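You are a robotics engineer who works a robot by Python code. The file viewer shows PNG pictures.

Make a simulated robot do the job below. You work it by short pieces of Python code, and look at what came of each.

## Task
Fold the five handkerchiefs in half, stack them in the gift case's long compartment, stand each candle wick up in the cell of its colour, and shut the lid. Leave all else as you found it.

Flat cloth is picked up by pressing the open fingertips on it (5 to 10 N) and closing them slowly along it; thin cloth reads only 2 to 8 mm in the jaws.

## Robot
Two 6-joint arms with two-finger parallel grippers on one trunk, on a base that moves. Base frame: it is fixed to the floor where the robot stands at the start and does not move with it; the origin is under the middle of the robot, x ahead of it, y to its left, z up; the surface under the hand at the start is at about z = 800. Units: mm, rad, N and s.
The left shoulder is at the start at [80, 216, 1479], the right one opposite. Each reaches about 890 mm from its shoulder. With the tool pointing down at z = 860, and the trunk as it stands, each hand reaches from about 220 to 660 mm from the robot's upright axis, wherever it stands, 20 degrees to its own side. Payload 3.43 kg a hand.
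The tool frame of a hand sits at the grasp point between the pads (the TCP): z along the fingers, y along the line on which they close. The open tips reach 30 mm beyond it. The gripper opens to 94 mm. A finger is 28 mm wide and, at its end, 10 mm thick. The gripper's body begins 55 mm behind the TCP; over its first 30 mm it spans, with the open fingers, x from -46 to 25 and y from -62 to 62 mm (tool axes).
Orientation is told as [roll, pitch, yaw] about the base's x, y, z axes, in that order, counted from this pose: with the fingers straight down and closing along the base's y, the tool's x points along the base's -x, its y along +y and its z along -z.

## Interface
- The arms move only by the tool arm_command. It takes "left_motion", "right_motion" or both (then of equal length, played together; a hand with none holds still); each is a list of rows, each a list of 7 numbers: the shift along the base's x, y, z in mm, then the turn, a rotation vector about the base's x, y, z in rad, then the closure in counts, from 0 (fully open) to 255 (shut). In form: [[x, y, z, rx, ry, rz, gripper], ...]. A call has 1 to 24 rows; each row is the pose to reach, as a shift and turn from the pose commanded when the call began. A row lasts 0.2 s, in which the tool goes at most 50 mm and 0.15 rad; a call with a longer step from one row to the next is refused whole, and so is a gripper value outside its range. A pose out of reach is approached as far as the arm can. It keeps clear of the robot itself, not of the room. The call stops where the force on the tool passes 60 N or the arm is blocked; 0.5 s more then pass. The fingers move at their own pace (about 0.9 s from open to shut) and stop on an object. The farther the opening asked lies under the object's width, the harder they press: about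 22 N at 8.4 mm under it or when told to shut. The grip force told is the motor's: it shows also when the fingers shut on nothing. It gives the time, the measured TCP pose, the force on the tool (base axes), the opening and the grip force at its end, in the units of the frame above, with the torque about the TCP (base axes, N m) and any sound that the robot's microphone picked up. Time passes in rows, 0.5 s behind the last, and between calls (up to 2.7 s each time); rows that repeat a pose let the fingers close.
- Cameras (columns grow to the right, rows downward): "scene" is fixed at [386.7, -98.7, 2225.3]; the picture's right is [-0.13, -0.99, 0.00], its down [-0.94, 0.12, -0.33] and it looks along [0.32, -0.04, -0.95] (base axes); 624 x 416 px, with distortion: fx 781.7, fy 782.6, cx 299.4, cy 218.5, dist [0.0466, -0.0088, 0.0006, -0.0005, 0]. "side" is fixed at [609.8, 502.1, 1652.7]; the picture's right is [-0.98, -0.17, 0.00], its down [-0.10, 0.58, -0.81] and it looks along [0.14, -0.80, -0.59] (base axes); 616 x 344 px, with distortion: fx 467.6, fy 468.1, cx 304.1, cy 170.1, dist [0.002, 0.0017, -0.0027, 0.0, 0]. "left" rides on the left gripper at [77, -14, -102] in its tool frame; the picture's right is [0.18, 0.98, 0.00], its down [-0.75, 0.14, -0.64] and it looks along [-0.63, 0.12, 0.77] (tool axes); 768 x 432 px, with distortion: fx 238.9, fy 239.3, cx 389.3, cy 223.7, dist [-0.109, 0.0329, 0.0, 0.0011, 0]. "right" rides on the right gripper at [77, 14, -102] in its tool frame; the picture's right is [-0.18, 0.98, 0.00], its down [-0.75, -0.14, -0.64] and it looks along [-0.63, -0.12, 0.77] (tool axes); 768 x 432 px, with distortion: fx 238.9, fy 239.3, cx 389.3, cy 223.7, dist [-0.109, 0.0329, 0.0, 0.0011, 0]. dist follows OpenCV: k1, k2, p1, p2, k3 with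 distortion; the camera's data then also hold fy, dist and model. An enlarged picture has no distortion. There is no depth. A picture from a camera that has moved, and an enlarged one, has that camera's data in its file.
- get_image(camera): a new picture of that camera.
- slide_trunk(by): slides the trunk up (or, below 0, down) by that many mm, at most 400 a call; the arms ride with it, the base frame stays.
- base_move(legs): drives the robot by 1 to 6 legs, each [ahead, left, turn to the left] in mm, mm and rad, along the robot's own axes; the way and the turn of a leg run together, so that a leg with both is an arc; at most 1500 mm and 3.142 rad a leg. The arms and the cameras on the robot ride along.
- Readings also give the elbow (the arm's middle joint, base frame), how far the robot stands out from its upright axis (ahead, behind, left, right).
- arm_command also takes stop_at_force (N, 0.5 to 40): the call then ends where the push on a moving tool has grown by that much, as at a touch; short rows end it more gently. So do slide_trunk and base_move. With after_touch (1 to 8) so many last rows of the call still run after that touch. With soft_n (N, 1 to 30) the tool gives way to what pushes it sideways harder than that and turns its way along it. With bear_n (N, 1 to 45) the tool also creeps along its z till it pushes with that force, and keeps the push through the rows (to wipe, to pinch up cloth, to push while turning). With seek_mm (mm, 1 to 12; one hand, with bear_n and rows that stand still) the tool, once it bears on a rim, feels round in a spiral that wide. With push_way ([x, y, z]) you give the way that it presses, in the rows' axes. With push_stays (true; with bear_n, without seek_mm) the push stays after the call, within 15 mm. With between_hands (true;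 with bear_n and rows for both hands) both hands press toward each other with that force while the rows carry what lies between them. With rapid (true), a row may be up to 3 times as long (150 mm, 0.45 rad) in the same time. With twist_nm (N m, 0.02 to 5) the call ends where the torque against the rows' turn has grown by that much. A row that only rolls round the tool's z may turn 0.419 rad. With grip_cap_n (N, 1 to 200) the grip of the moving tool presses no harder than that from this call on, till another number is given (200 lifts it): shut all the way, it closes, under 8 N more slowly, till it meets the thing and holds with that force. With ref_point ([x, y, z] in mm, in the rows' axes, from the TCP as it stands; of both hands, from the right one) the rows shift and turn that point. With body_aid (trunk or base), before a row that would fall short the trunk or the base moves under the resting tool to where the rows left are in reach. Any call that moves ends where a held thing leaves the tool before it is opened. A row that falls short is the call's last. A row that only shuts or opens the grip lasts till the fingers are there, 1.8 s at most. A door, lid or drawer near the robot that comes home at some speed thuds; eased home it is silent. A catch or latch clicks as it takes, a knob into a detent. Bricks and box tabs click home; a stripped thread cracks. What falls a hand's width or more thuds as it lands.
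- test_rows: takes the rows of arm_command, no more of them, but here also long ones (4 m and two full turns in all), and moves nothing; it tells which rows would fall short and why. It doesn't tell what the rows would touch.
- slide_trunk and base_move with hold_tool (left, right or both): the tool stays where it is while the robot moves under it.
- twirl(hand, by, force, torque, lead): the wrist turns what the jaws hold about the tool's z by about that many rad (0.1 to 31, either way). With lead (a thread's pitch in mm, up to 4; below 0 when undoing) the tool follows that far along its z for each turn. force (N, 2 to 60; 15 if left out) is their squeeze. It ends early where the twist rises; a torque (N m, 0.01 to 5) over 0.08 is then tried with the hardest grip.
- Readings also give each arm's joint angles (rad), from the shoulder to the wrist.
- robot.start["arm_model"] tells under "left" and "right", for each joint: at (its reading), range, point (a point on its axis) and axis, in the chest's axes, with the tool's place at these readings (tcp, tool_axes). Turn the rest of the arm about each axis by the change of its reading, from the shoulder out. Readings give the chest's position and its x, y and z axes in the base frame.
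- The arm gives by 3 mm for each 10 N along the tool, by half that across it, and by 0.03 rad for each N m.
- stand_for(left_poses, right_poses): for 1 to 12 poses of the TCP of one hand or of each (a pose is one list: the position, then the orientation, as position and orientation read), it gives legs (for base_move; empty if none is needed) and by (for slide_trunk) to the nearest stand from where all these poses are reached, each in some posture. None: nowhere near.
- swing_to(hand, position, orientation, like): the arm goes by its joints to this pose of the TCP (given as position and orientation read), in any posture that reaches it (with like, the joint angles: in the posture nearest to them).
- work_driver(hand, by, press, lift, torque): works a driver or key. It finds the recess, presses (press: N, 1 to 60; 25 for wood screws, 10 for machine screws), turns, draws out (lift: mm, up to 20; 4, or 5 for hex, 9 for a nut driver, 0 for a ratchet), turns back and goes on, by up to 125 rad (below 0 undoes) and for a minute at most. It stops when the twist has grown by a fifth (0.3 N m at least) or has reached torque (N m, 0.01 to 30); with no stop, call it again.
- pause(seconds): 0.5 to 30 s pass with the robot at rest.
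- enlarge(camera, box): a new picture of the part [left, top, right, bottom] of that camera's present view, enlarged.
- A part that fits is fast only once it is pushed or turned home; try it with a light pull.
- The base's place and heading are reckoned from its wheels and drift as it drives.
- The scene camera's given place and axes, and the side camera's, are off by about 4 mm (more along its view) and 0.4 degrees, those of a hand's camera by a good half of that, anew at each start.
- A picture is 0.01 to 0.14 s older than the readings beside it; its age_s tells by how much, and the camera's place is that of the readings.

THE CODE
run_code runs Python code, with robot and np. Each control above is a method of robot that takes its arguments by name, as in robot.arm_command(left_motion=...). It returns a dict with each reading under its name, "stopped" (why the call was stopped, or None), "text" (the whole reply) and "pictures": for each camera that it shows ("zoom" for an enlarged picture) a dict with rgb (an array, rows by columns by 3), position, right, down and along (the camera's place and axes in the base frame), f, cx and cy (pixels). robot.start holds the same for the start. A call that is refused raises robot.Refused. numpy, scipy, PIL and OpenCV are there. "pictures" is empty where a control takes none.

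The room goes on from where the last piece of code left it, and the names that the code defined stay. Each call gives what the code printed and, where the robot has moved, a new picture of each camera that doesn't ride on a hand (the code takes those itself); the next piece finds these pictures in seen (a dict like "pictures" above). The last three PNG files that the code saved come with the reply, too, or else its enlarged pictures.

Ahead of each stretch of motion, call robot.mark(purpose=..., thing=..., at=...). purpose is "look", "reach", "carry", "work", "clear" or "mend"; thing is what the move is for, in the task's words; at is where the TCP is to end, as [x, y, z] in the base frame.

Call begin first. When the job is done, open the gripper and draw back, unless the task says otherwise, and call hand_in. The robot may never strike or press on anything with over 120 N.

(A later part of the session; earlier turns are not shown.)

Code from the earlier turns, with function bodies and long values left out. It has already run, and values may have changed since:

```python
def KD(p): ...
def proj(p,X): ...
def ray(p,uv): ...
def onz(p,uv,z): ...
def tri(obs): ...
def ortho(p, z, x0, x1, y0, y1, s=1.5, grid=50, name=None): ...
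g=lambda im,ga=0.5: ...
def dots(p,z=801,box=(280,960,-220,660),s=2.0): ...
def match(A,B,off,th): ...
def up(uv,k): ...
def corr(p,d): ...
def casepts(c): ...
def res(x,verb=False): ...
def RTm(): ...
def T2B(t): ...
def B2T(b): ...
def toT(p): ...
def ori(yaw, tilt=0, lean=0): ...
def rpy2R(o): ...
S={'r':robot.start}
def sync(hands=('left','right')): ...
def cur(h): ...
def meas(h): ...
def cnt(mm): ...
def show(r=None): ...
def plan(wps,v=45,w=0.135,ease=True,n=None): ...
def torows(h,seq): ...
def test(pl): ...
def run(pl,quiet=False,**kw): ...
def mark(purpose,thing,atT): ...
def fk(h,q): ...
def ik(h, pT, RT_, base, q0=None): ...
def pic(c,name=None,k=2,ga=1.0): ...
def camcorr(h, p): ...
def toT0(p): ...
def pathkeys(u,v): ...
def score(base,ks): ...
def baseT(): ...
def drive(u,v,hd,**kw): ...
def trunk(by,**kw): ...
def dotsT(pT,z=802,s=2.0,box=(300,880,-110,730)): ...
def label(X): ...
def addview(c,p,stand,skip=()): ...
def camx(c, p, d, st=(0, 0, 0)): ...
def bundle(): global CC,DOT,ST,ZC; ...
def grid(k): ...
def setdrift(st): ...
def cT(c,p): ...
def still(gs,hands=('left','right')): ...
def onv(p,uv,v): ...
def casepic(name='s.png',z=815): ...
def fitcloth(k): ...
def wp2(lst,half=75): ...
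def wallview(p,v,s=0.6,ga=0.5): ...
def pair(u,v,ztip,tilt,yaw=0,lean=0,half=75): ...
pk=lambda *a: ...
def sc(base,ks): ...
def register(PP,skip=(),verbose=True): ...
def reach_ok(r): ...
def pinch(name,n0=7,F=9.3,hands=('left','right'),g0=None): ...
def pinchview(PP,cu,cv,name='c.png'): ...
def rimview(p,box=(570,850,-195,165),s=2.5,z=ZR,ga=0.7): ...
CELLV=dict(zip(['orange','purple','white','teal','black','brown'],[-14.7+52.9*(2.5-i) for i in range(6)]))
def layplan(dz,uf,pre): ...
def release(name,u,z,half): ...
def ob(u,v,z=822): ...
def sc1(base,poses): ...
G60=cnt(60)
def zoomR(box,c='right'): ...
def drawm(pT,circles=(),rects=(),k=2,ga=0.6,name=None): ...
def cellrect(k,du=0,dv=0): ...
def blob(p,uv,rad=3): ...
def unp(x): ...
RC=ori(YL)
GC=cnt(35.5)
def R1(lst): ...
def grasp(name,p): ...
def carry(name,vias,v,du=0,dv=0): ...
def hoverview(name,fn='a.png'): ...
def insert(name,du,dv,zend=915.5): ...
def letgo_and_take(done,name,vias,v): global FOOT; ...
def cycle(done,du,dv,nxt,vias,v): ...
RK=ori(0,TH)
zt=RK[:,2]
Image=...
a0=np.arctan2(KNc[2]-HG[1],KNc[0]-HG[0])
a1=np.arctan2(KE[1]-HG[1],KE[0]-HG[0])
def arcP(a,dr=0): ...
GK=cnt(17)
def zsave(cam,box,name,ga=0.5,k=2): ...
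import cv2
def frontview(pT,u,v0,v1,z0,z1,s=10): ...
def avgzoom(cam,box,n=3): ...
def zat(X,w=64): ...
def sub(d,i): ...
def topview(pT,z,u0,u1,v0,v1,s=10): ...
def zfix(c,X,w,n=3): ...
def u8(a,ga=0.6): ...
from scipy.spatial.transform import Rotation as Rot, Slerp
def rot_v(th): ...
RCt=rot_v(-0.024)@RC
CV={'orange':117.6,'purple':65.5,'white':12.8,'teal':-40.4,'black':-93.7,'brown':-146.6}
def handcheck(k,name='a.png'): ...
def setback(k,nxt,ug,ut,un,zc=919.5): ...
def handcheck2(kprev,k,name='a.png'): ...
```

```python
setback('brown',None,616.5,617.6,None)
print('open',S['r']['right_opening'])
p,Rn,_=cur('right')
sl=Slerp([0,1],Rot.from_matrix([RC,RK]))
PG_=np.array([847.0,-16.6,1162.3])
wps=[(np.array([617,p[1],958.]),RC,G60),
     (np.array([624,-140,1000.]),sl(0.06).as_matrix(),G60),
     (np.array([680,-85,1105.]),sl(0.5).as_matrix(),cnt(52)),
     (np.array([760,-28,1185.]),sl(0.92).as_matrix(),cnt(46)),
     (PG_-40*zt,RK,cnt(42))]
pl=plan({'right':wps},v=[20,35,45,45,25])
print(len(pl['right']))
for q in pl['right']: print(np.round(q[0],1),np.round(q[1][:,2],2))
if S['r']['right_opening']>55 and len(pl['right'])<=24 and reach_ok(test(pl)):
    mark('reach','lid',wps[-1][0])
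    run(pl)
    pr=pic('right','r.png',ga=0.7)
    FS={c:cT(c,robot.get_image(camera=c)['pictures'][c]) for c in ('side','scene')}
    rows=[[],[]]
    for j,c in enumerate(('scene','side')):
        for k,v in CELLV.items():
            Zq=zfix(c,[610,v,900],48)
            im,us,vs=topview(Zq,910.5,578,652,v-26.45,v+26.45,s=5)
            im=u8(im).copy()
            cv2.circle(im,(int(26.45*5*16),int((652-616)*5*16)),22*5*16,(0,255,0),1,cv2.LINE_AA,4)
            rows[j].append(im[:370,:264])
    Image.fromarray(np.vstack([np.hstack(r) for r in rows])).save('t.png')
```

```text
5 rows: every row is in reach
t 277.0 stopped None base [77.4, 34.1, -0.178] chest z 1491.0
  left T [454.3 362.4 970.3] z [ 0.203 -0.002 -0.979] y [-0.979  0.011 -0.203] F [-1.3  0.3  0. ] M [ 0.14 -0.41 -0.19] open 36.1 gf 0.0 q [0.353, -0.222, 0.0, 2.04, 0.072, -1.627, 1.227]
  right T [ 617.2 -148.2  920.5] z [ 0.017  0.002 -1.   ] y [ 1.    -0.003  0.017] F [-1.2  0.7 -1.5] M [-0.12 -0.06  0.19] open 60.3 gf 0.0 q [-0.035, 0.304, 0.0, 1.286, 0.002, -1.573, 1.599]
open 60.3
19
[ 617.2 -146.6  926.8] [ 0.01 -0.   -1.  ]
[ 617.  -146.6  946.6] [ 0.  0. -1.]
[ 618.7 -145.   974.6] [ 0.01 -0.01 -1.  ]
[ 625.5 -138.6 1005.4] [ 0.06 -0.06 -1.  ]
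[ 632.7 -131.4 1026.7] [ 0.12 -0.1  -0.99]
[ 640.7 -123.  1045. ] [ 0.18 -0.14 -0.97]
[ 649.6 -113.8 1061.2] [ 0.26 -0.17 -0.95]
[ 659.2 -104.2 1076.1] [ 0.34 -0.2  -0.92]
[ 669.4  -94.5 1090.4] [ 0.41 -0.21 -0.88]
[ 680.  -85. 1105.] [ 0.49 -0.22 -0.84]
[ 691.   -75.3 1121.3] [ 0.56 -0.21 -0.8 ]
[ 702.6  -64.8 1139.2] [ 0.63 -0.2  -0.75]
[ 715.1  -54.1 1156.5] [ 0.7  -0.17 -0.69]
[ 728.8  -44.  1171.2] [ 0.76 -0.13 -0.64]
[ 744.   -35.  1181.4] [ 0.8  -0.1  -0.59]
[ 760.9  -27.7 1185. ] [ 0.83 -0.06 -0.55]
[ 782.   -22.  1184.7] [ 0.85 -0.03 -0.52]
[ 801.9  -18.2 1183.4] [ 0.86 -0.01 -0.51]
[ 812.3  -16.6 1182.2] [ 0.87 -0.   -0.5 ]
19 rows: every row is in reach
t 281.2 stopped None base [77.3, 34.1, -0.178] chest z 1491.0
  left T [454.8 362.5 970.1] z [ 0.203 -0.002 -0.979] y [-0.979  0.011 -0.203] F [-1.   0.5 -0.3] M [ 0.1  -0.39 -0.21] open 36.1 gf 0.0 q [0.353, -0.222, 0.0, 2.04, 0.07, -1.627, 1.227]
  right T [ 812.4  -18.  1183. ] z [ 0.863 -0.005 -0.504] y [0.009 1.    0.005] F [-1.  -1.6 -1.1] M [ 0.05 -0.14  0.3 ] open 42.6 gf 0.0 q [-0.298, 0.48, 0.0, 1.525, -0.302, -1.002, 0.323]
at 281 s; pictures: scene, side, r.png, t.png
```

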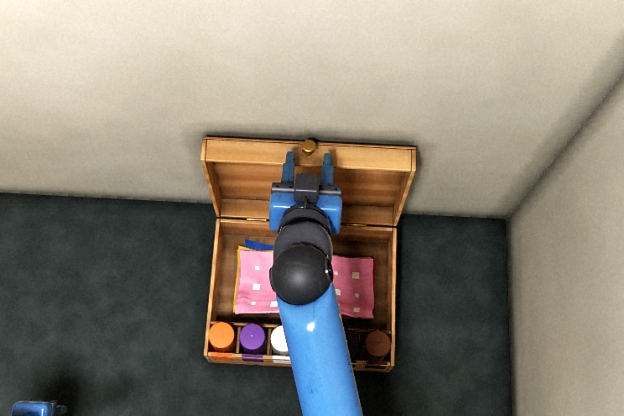

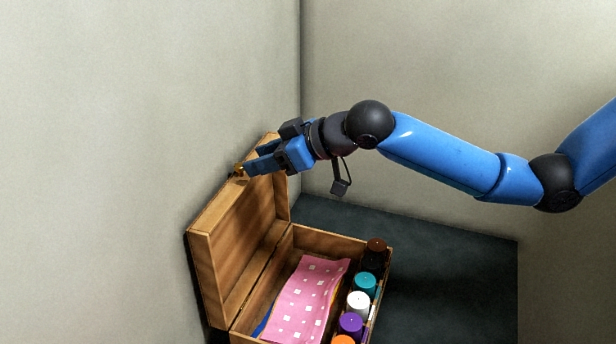

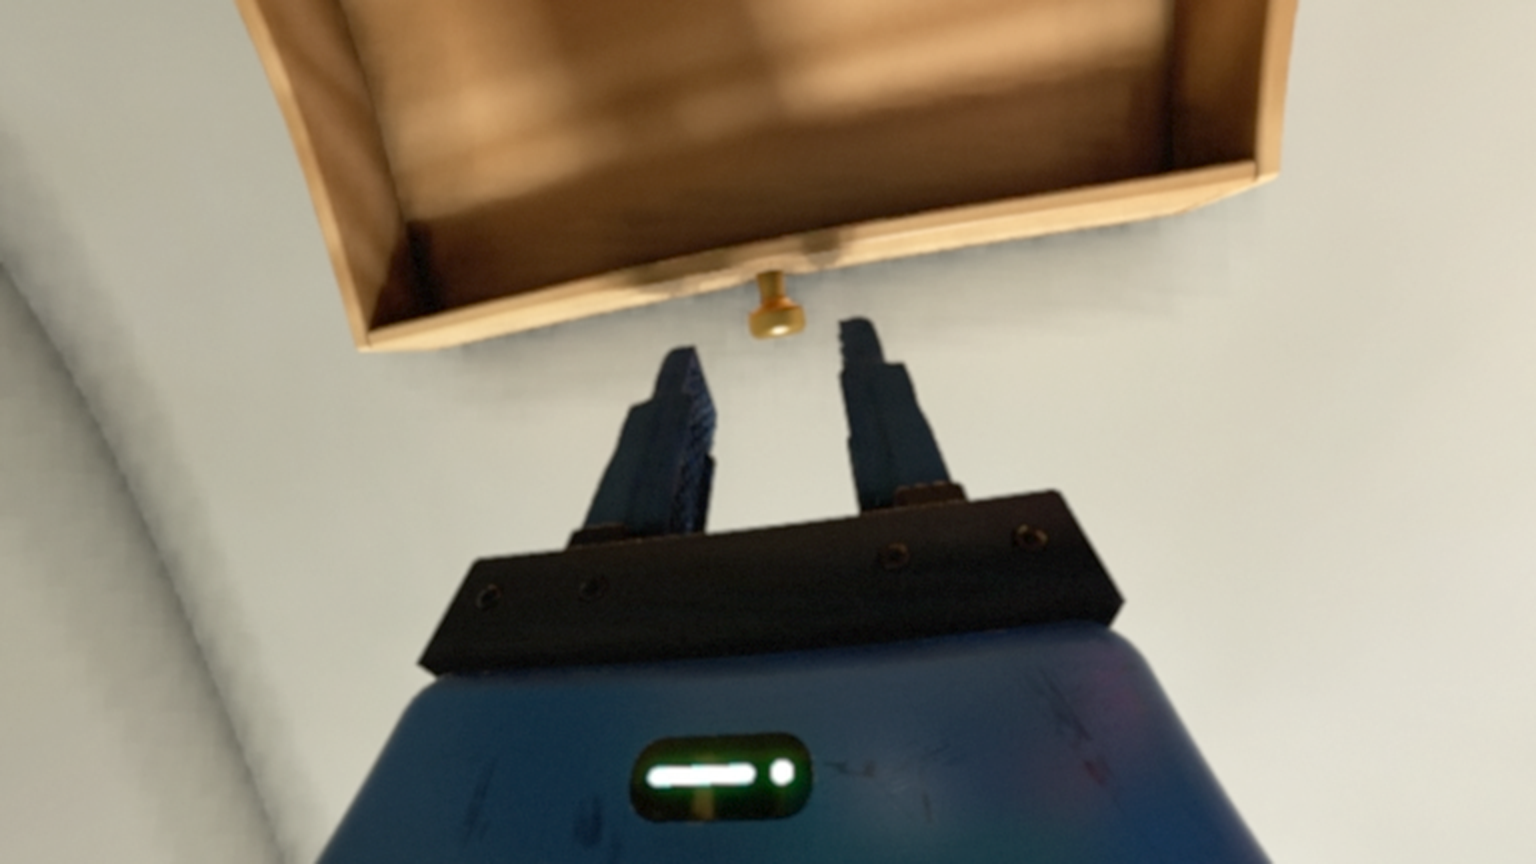

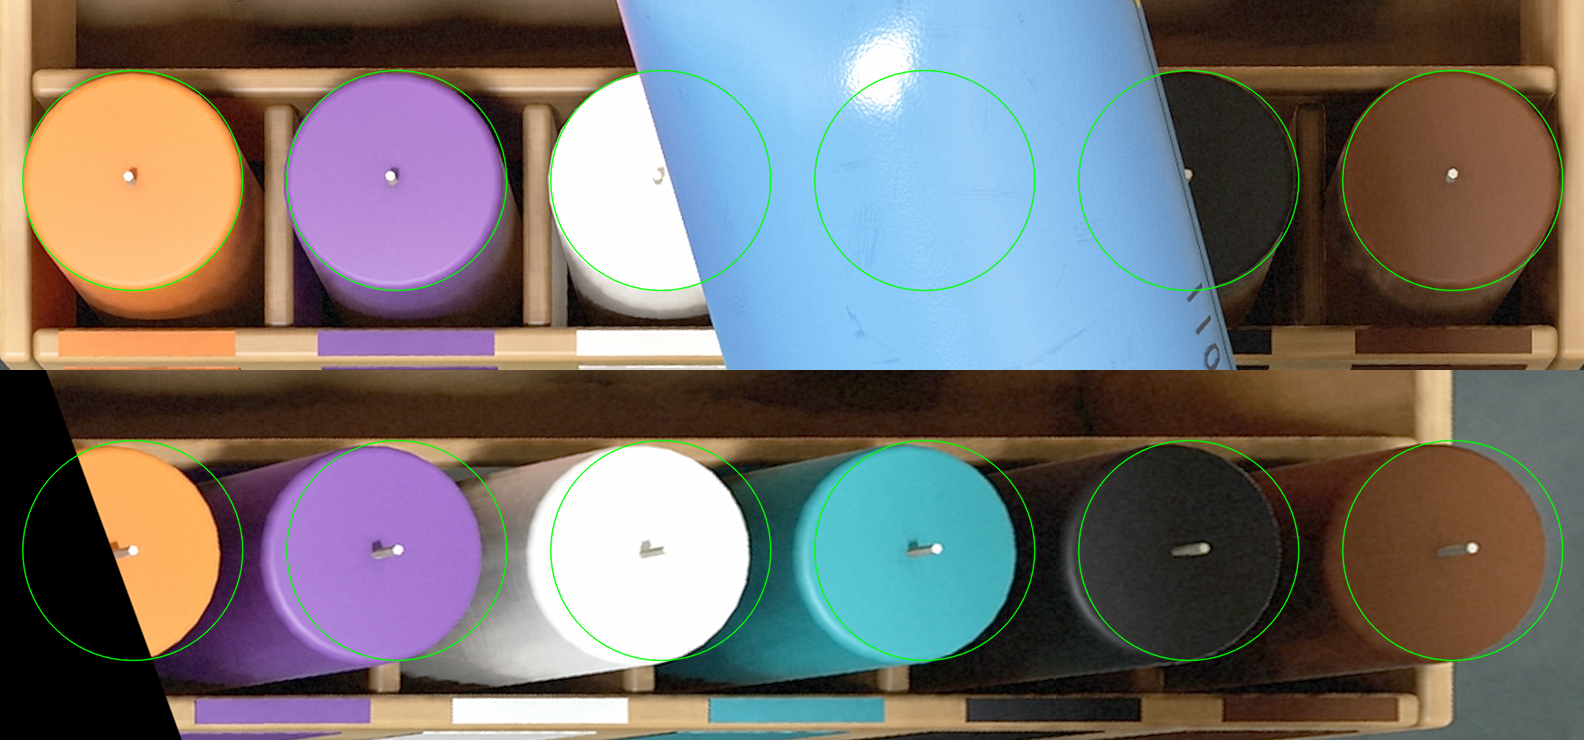

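```python
DV=np.array([0,0.3,0])
Pg=arcP(a0)+DV
pl=plan({'right':[(Pg,RK,cnt(33))]},v=11)
if reach_ok(test(pl)):
    mark('reach','lid',Pg)
    run(pl,stop_at_force=8)
    assert S['r']['stopped'] is None
    run(plan({'right':[(Pg,RK,GK)]},n=1))
    o=S['r']['right_opening']; gf=S['r']['right_gripper_force']
    pr=pic('right','r0.png',ga=0.7)
    if 19.5<o<23 and gf>6:
        aB=a1-np.radians(11.5)
        s=np.linspace(0,1,25)[1:]
        e=0.25*s+0.75*(3*s**2-2*s**3)
        pl={'right':[(arcP(a0+(aB-a0)*k,-1.2*k)+DV*(1-k),RK,GK) for k in e]}
        if reach_ok(test(pl)):
            mark('work','lid',pl['right'][-1][0])
            run(pl)
            pr=pic('right','r.png',ga=0.7)
```

```text
5 rows: every row is in reach
t 283.1 stopped None base [77.3, 34.1, -0.178] chest z 1491.0
  left T [454.7 362.4 970.1] z [ 0.203 -0.002 -0.979] y [-0.979  0.011 -0.203] F [-1.1  0.5 -0.1] M [ 0.11 -0.4  -0.2 ] open 36.1 gf 0.1 q [0.353, -0.222, 0.0, 2.04, 0.072, -1.627, 1.227]
  right T [ 846.5  -17.7 1163. ] z [ 0.863 -0.003 -0.504] y [0.006 1.    0.004] F [-1.3 -1.8 -1. ] M [ 0.14 -0.09  0.35] open 32.5 gf 0.0 q [-0.279, 0.559, 0.0, 1.328, -0.305, -0.885, 0.34]
t 283.9 stopped None base [77.3, 34.1, -0.178] chest z 1491.0
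  left T [454.6 362.6 970.2] z [ 0.203 -0.002 -0.979] y [-0.979  0.011 -0.203] F [-1.1  0.3 -0.2] M [ 0.14 -0.38 -0.22] open 36.1 gf 0.1 q [0.353, -0.222, 0.0, 2.04, 0.072, -1.627, 1.227]
  right T [ 846.6  -17.3 1163.1] z [ 0.863 -0.003 -0.504] y [0.006 1.    0.004] F [-1.  -1.8 -0.4] M [ 0.13 -0.1   0.3 ] open 21.6 gf 10.8 q [-0.279, 0.559, 0.0, 1.326, -0.305, -0.883, 0.342]
24 rows: every row is in reach
t 289.0 stopped None base [77.4, 34.1, -0.178] chest z 1491.0
  left T [455.1 363.2 969.6] z [ 0.201 -0.004 -0.98 ] y [-0.98   0.011 -0.201] F [-1.2  0.5 -0.2] M [ 0.1  -0.43 -0.21] open 36.1 gf 0.1 q [0.353, -0.222, 0.0, 2.04, 0.072, -1.627, 1.227]
  right T [557.7 -15.7 966.6] z [ 0.865  0.002 -0.502] y [0.001 1.    0.006] F [ 2.9  2.3 -1.5] M [ 0.33 -0.09  0.68] open 21.6 gf 11.2 q [-0.571, -0.225, 0.0, 1.724, -0.798, -0.695, 0.979]
at 289 s; pictures: scene, side, r0.png, r.png
```

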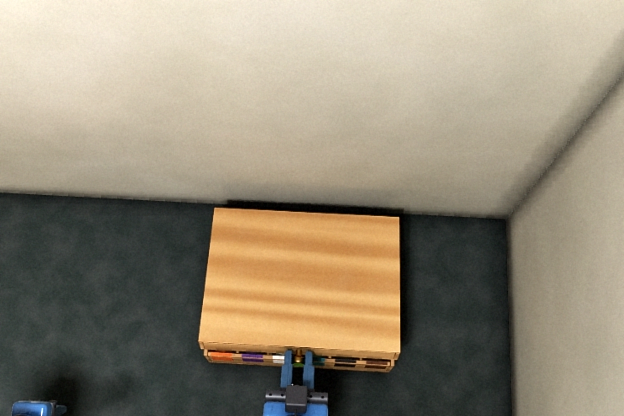

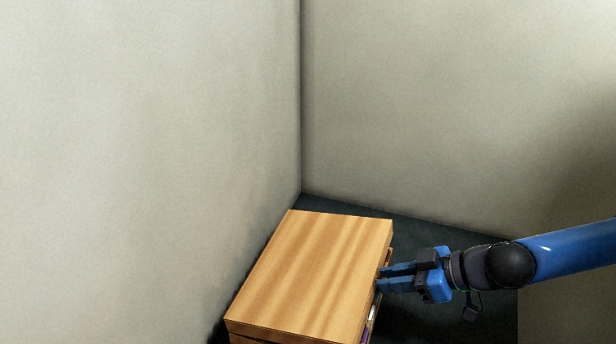

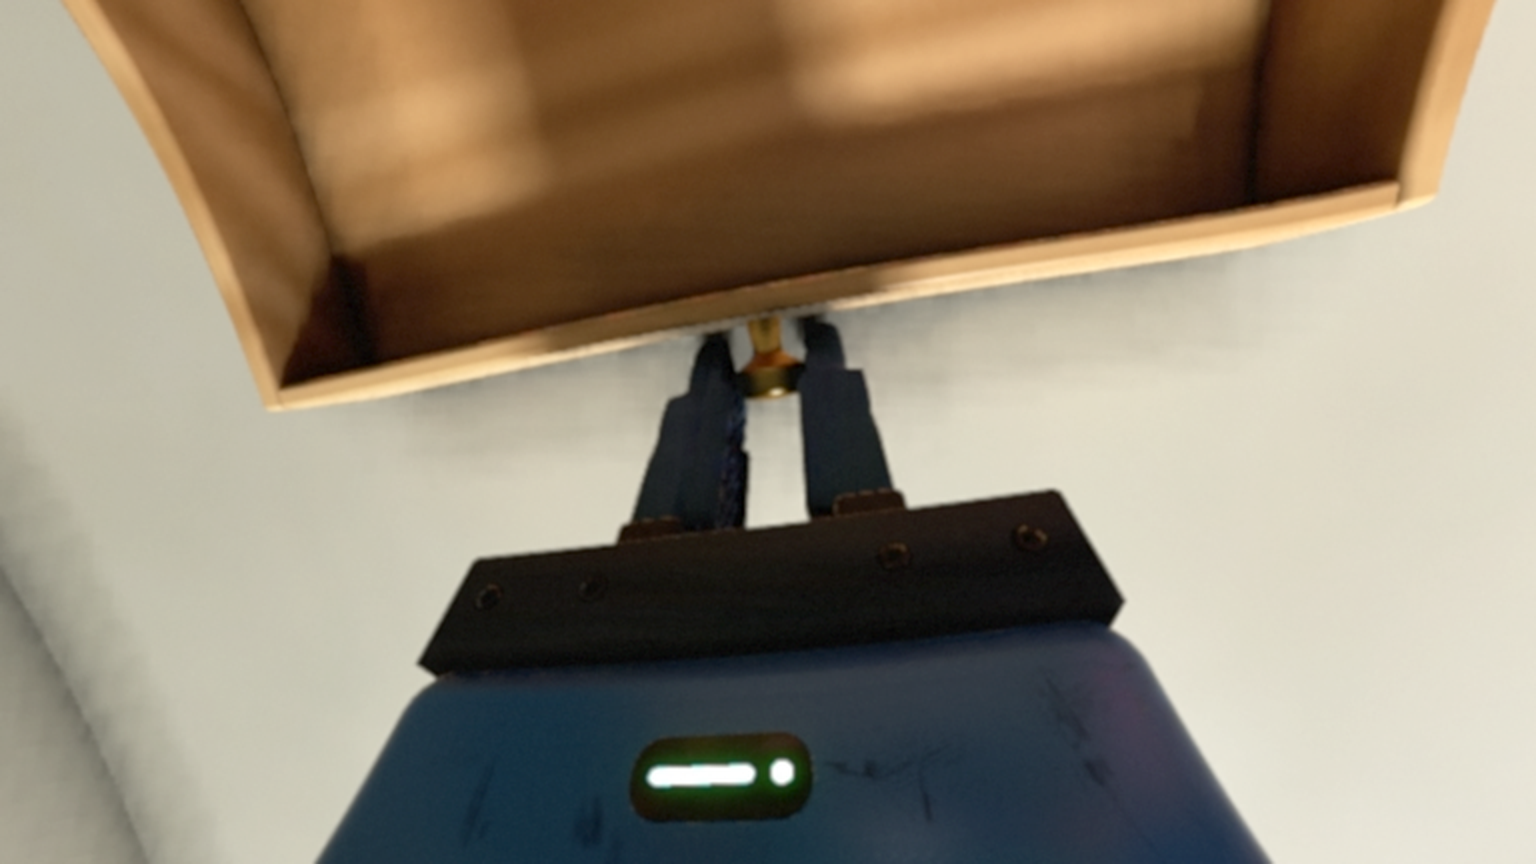

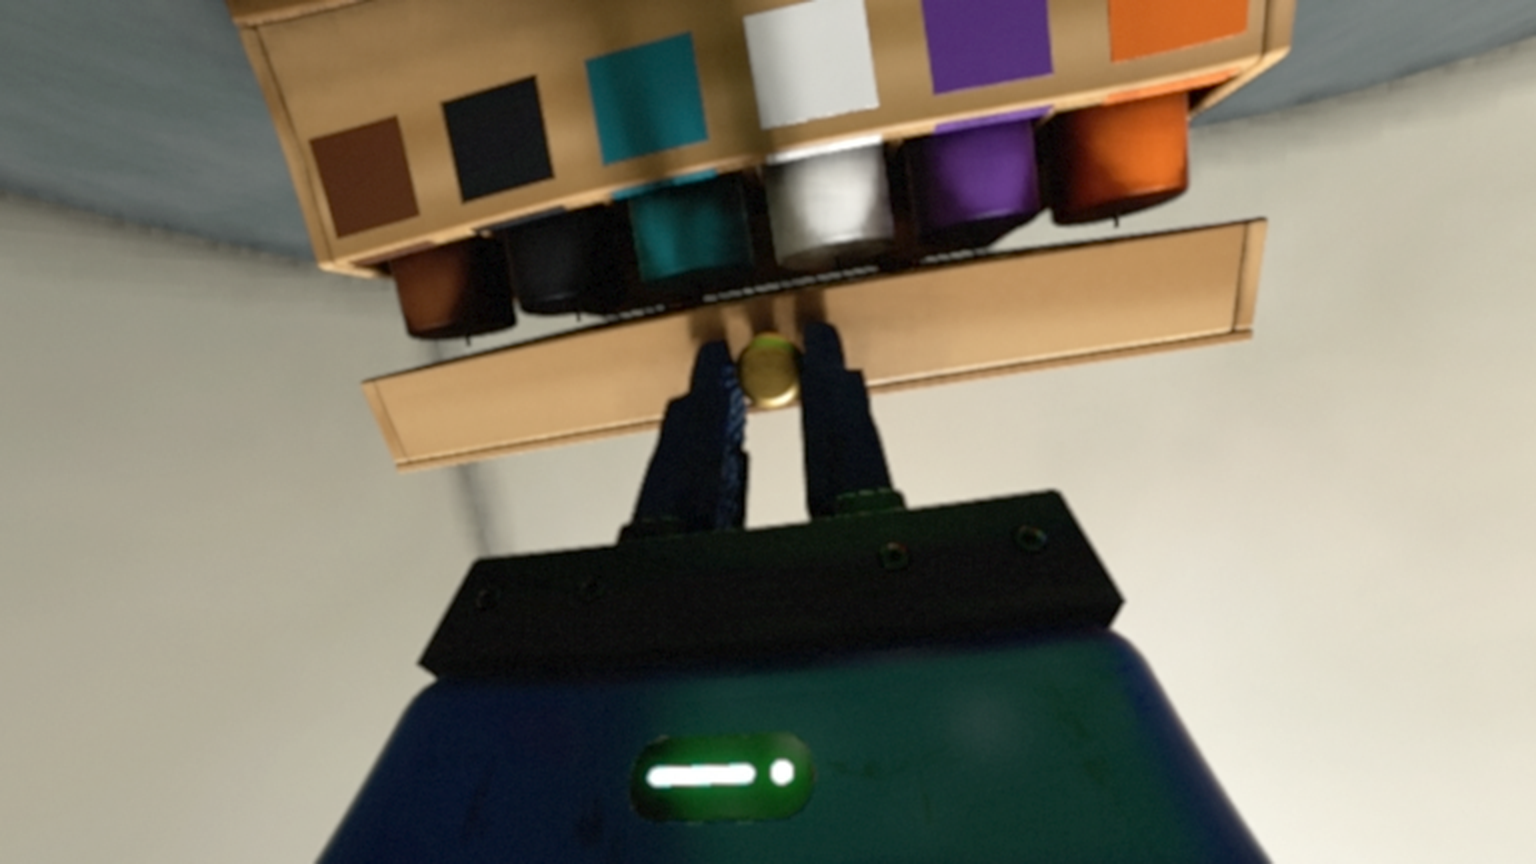

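```python
aC=a1-np.radians(0.7)
s=np.linspace(0,1,17)[1:]
e=1-(1-s)**1.35
pl={'right':[(arcP(aB+(aC-aB)*k,-1.2-0.6*min(1,3*k)),RK,GK) for k in e]}
print(pl['right'][-1][0])
if reach_ok(test(pl)):
    mark('work','lid',pl['right'][-1][0])
    run(pl,stop_at_force=8)
    print(cur('right')[0])
    pr=pic('right','r.png',ga=0.7)
    z=robot.enlarge(camera='side',box=[200,190,440,344])
    Image.fromarray(z['pictures']['zoom']['rgb']).save('s_z.png')
```

```text
[548.129 -16.2   915.297]
16 rows: every row is in reach
t 292.8 stopped stopped in row 16 (right hand): the force on the tool changed by as much as was asked; the commanded pose now lies on the row's line, as far along as the tool got base [77.3, 34.1, -0.178] chest z 1490.9
  left T [454.8 362.7 969.8] z [ 0.201 -0.002 -0.98 ] y [-0.98   0.011 -0.201] F [-1.4  0.9  0. ] M [ 0.07 -0.43 -0.13] open 36.1 gf 0.1 q [0.353, -0.222, 0.0, 2.04, 0.072, -1.627, 1.227]
  right T [549.8 -15.8 922.5] z [ 0.867  0.004 -0.498] y [0.    1.    0.008] F [ 1.8  1.6 -2. ] M [ 0.3  -0.11  0.32] open 21.6 gf 11.1 q [-0.586, -0.211, 0.0, 1.567, -0.958, -0.613, 1.183]
[549.844 -15.761 922.5  ]
at 293 s; pictures: scene, side, r.png, s_z.png
```

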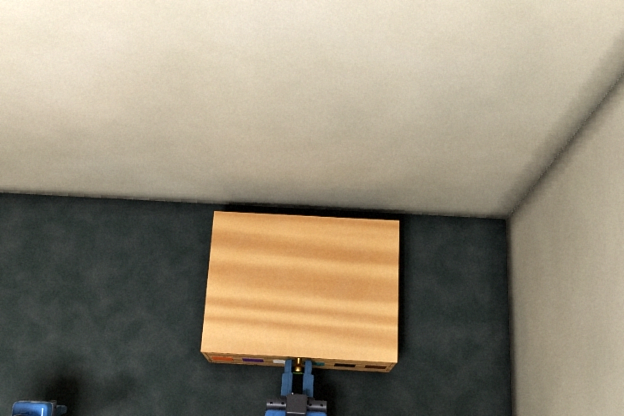

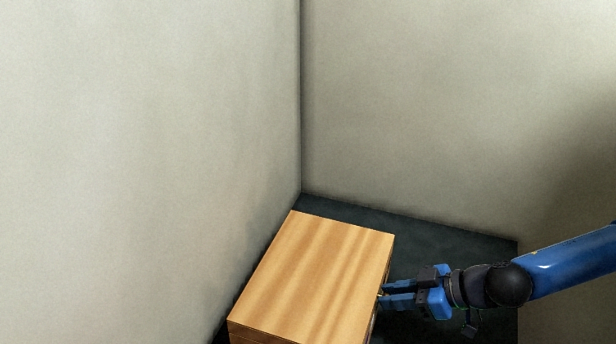

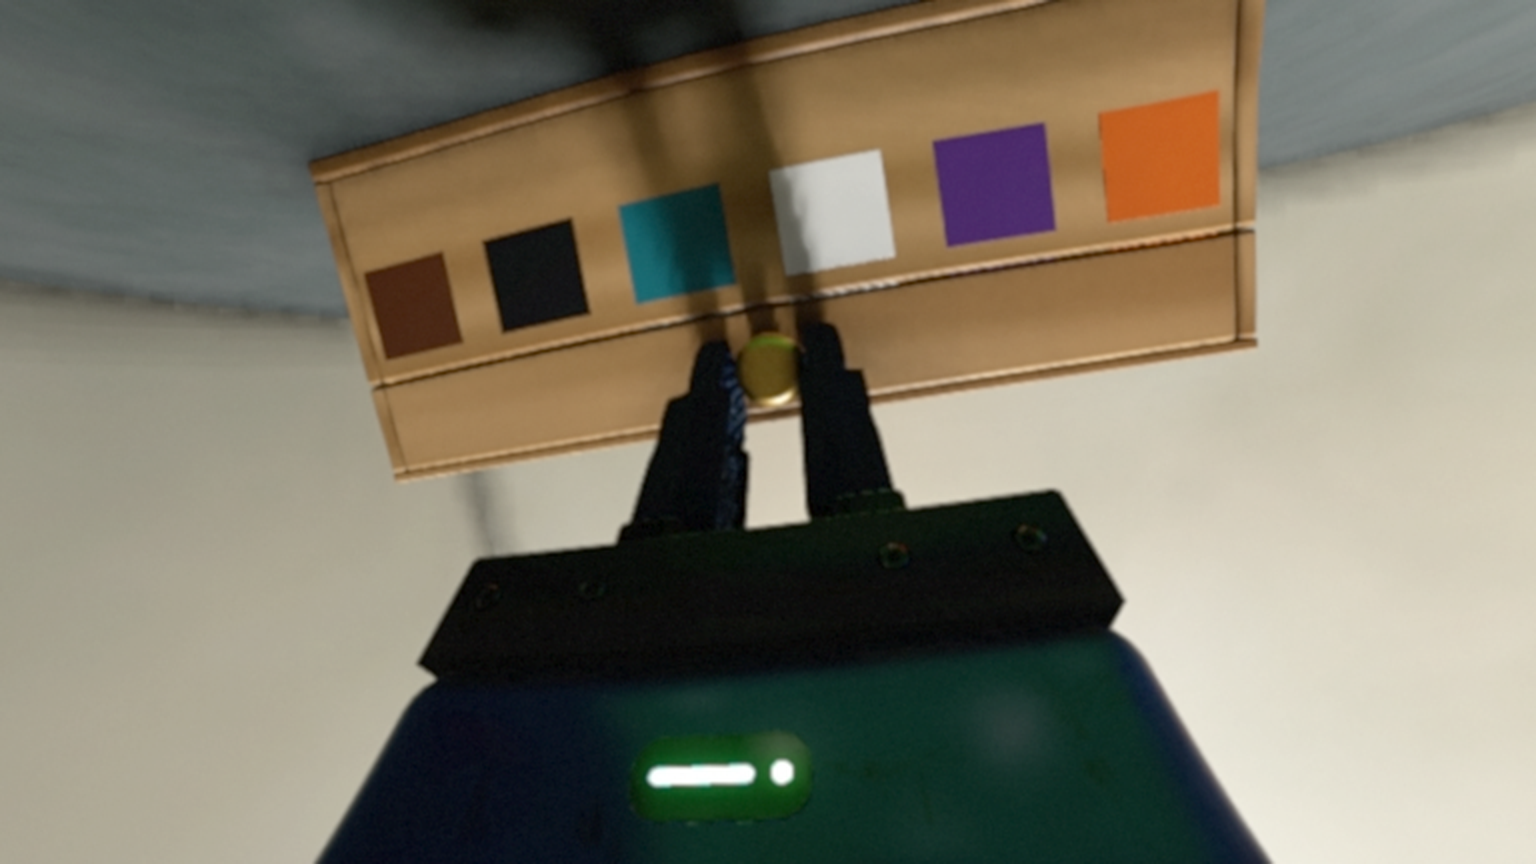

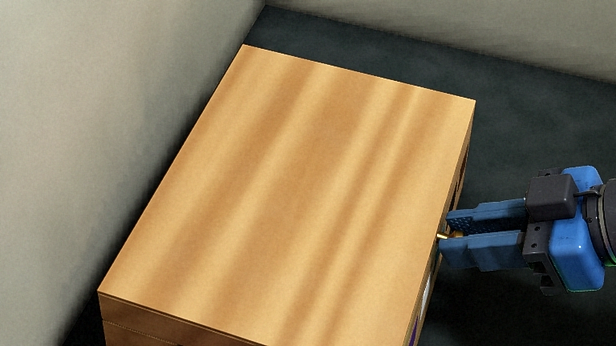

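```python
p,Rn,_=cur('right')
full_=cT('right',robot.get_image(camera='right')['pictures']['right'])
Zb=zat([585.2,135,885],64); ib,_,_=frontview(Zb,585.2,152,118,872,900,s=20)
pend=np.array([470,-60,1010.])
rows=[(p,RK,cnt(50))]
mark('clear','lid',pend)
run({'right':rows},quiet=True)
print('open',S['r']['right_opening'])
full_=cT('right',robot.get_image(camera='right')['pictures']['right'])
Za=zat([585.2,135,885],64); ia,_,_=frontview(Za,585.2,152,118,872,900,s=20)
Image.fromarray(np.hstack([u8(ib,0.7),u8(ia,0.7)])).save('seam.png')
if S['r']['right_opening']>40:
    pl=plan({'right':[(p-35*zt,RK,cnt(70)),(pend,ori(0,0.8),0)]},v=[18,30])
    if reach_ok(test(pl)):
        run(pl)
        pr=pic('right','r.png',ga=0.7)
```

```text
open 49.7
7 rows: every row is in reach
t 296.6 stopped None base [77.3, 34.1, -0.178] chest z 1491.0
  left T [454.4 362.4 970.3] z [ 0.203 -0.002 -0.979] y [-0.979  0.011 -0.203] F [-2.1  0.8  0.3] M [ 0.1  -0.53 -0.13] open 36.1 gf 0.0 q [0.353, -0.222, 0.0, 2.04, 0.072, -1.627, 1.227]
  right T [ 468.8  -62.2 1009.7] z [ 0.713 -0.004 -0.701] y [ 0.001  1.    -0.005] F [-1.3  1.  -1.3] M [-0.09 -0.22  0.02] open 91.8 gf 0.1 q [-0.534, -0.443, 0.0, 2.149, -0.435, -1.026, 0.62]
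at 297 s; pictures: scene, side, seam.png, r.png
```

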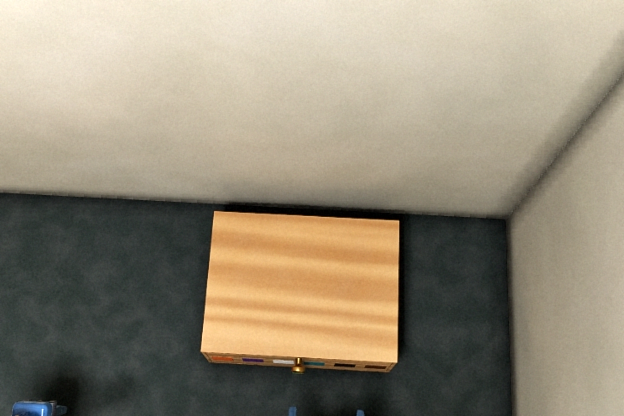

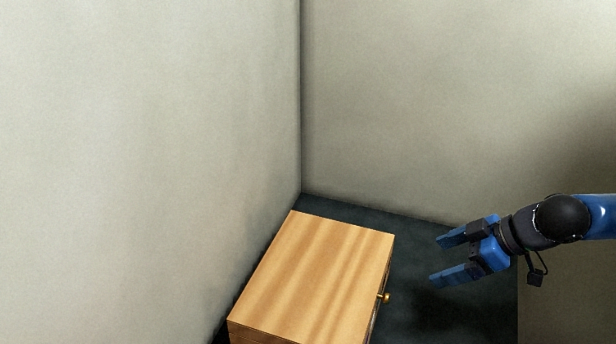

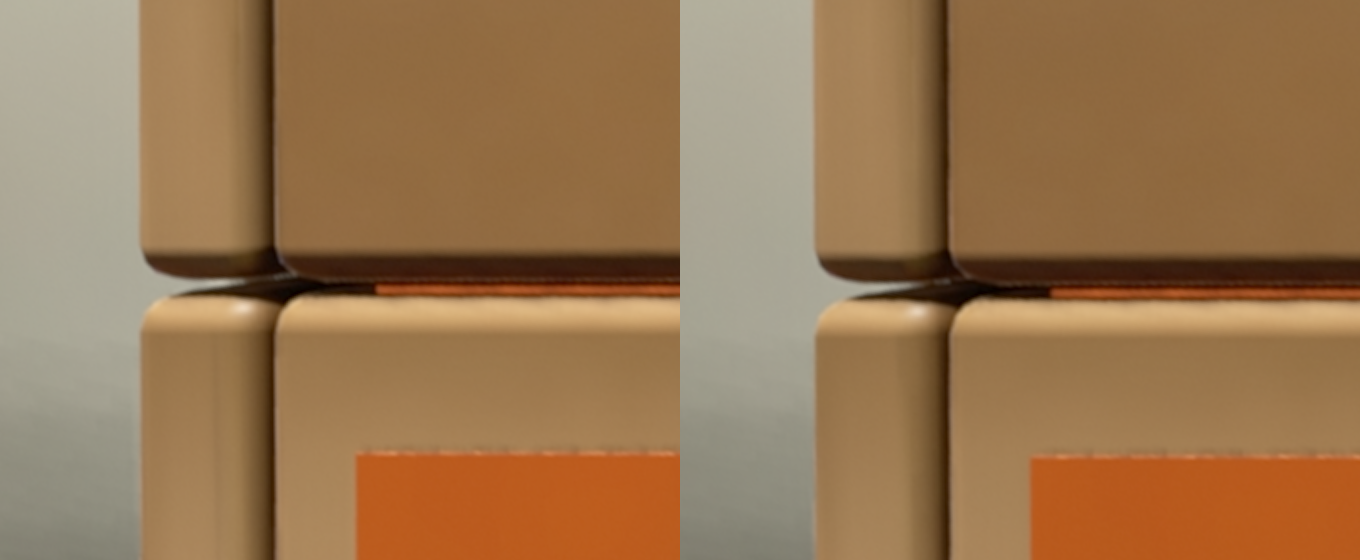

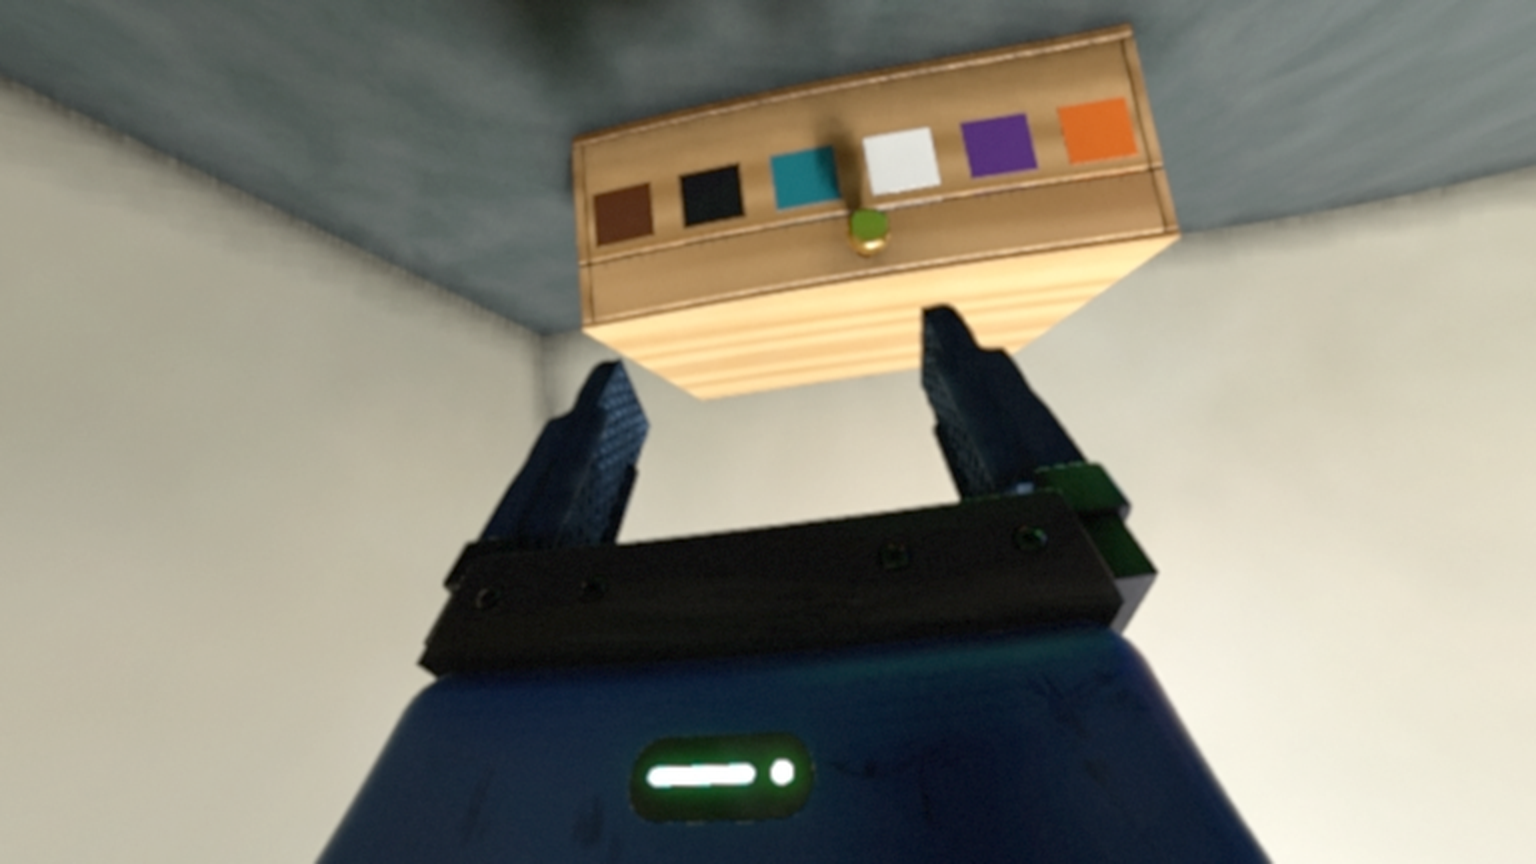

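```python
pL_,RL_,_=cur('left')
mark('clear','lid',pL_)
run({'left':[(pL_,RL_,0)]})
FS={c:cT(c,robot.get_image(camera=c)['pictures'][c]) for c in ('side','scene')}
zsave('side',[220,300,300,344],'a.png',0.55)
pl_=pic('left','l.png',ga=0.7)
FL=cT('left',robot.get_image(camera='left')['pictures']['left'])
print(proj(FL,np.array([[590,148,884.],[830,148,884.]])))
```

```text
t 297.8 stopped None base [77.3, 34.1, -0.178] chest z 1491.0
  left T [454.6 362.5 970.1] z [ 0.203 -0.002 -0.979] y [-0.979  0.011 -0.203] F [-1.3  1.1  0.1] M [-0.02 -0.41 -0.11] open 94.1 gf 0.1 q [0.353, -0.222, 0.0, 2.039, 0.07, -1.627, 1.227]
  right T [ 468.8  -62.1 1009.8] z [ 0.712 -0.003 -0.702] y [ 0.001  1.    -0.004] F [-1.   0.7 -1.4] M [-0.06 -0.18  0.08] open 91.8 gf 0.0 q [-0.534, -0.443, 0.0, 2.149, -0.433, -1.03, 0.618]
[[ -1436.638  -5887.506]
 [-27992.1   -28895.387]]
at 298 s; pictures: scene, side, a.png, l.png
```

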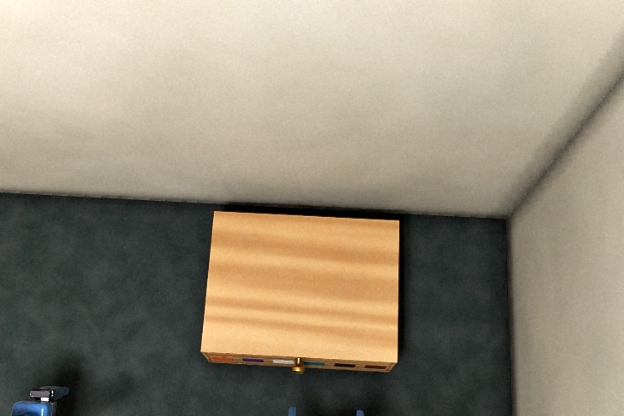

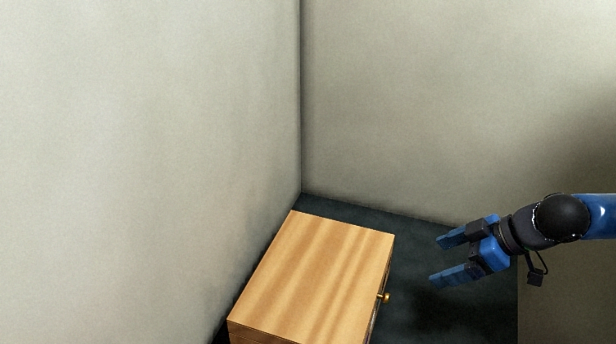

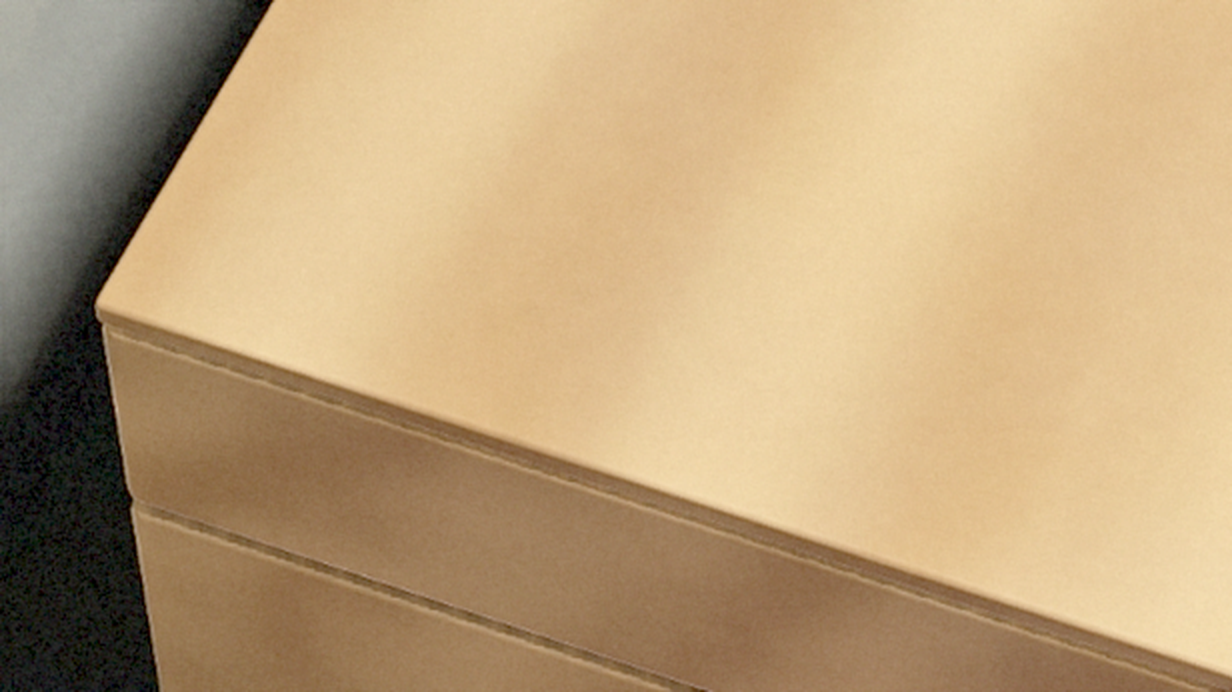

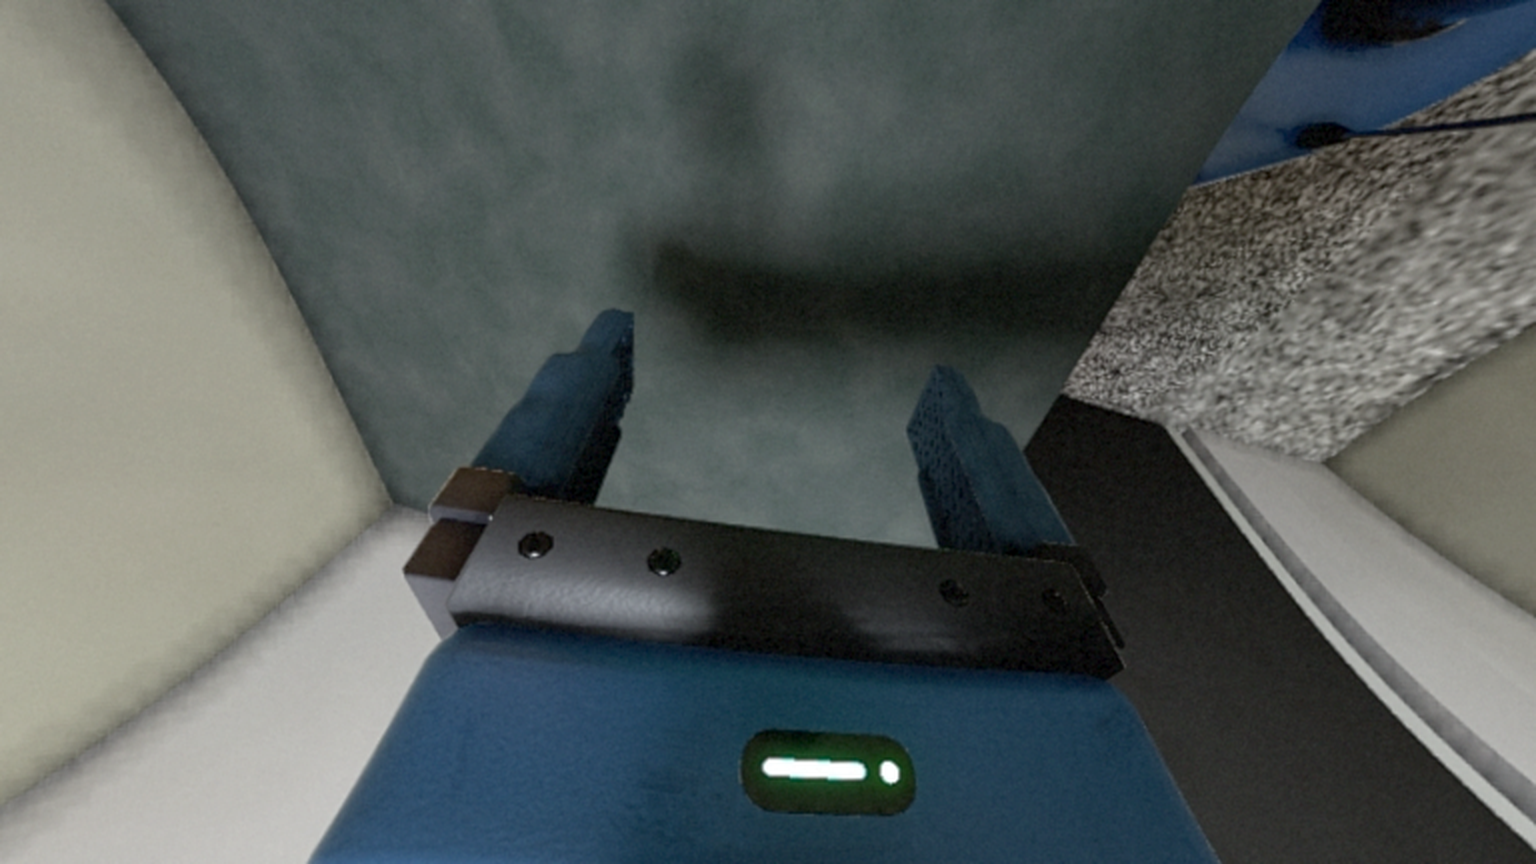

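Request:
hand_in()

```text
Handed in.
```

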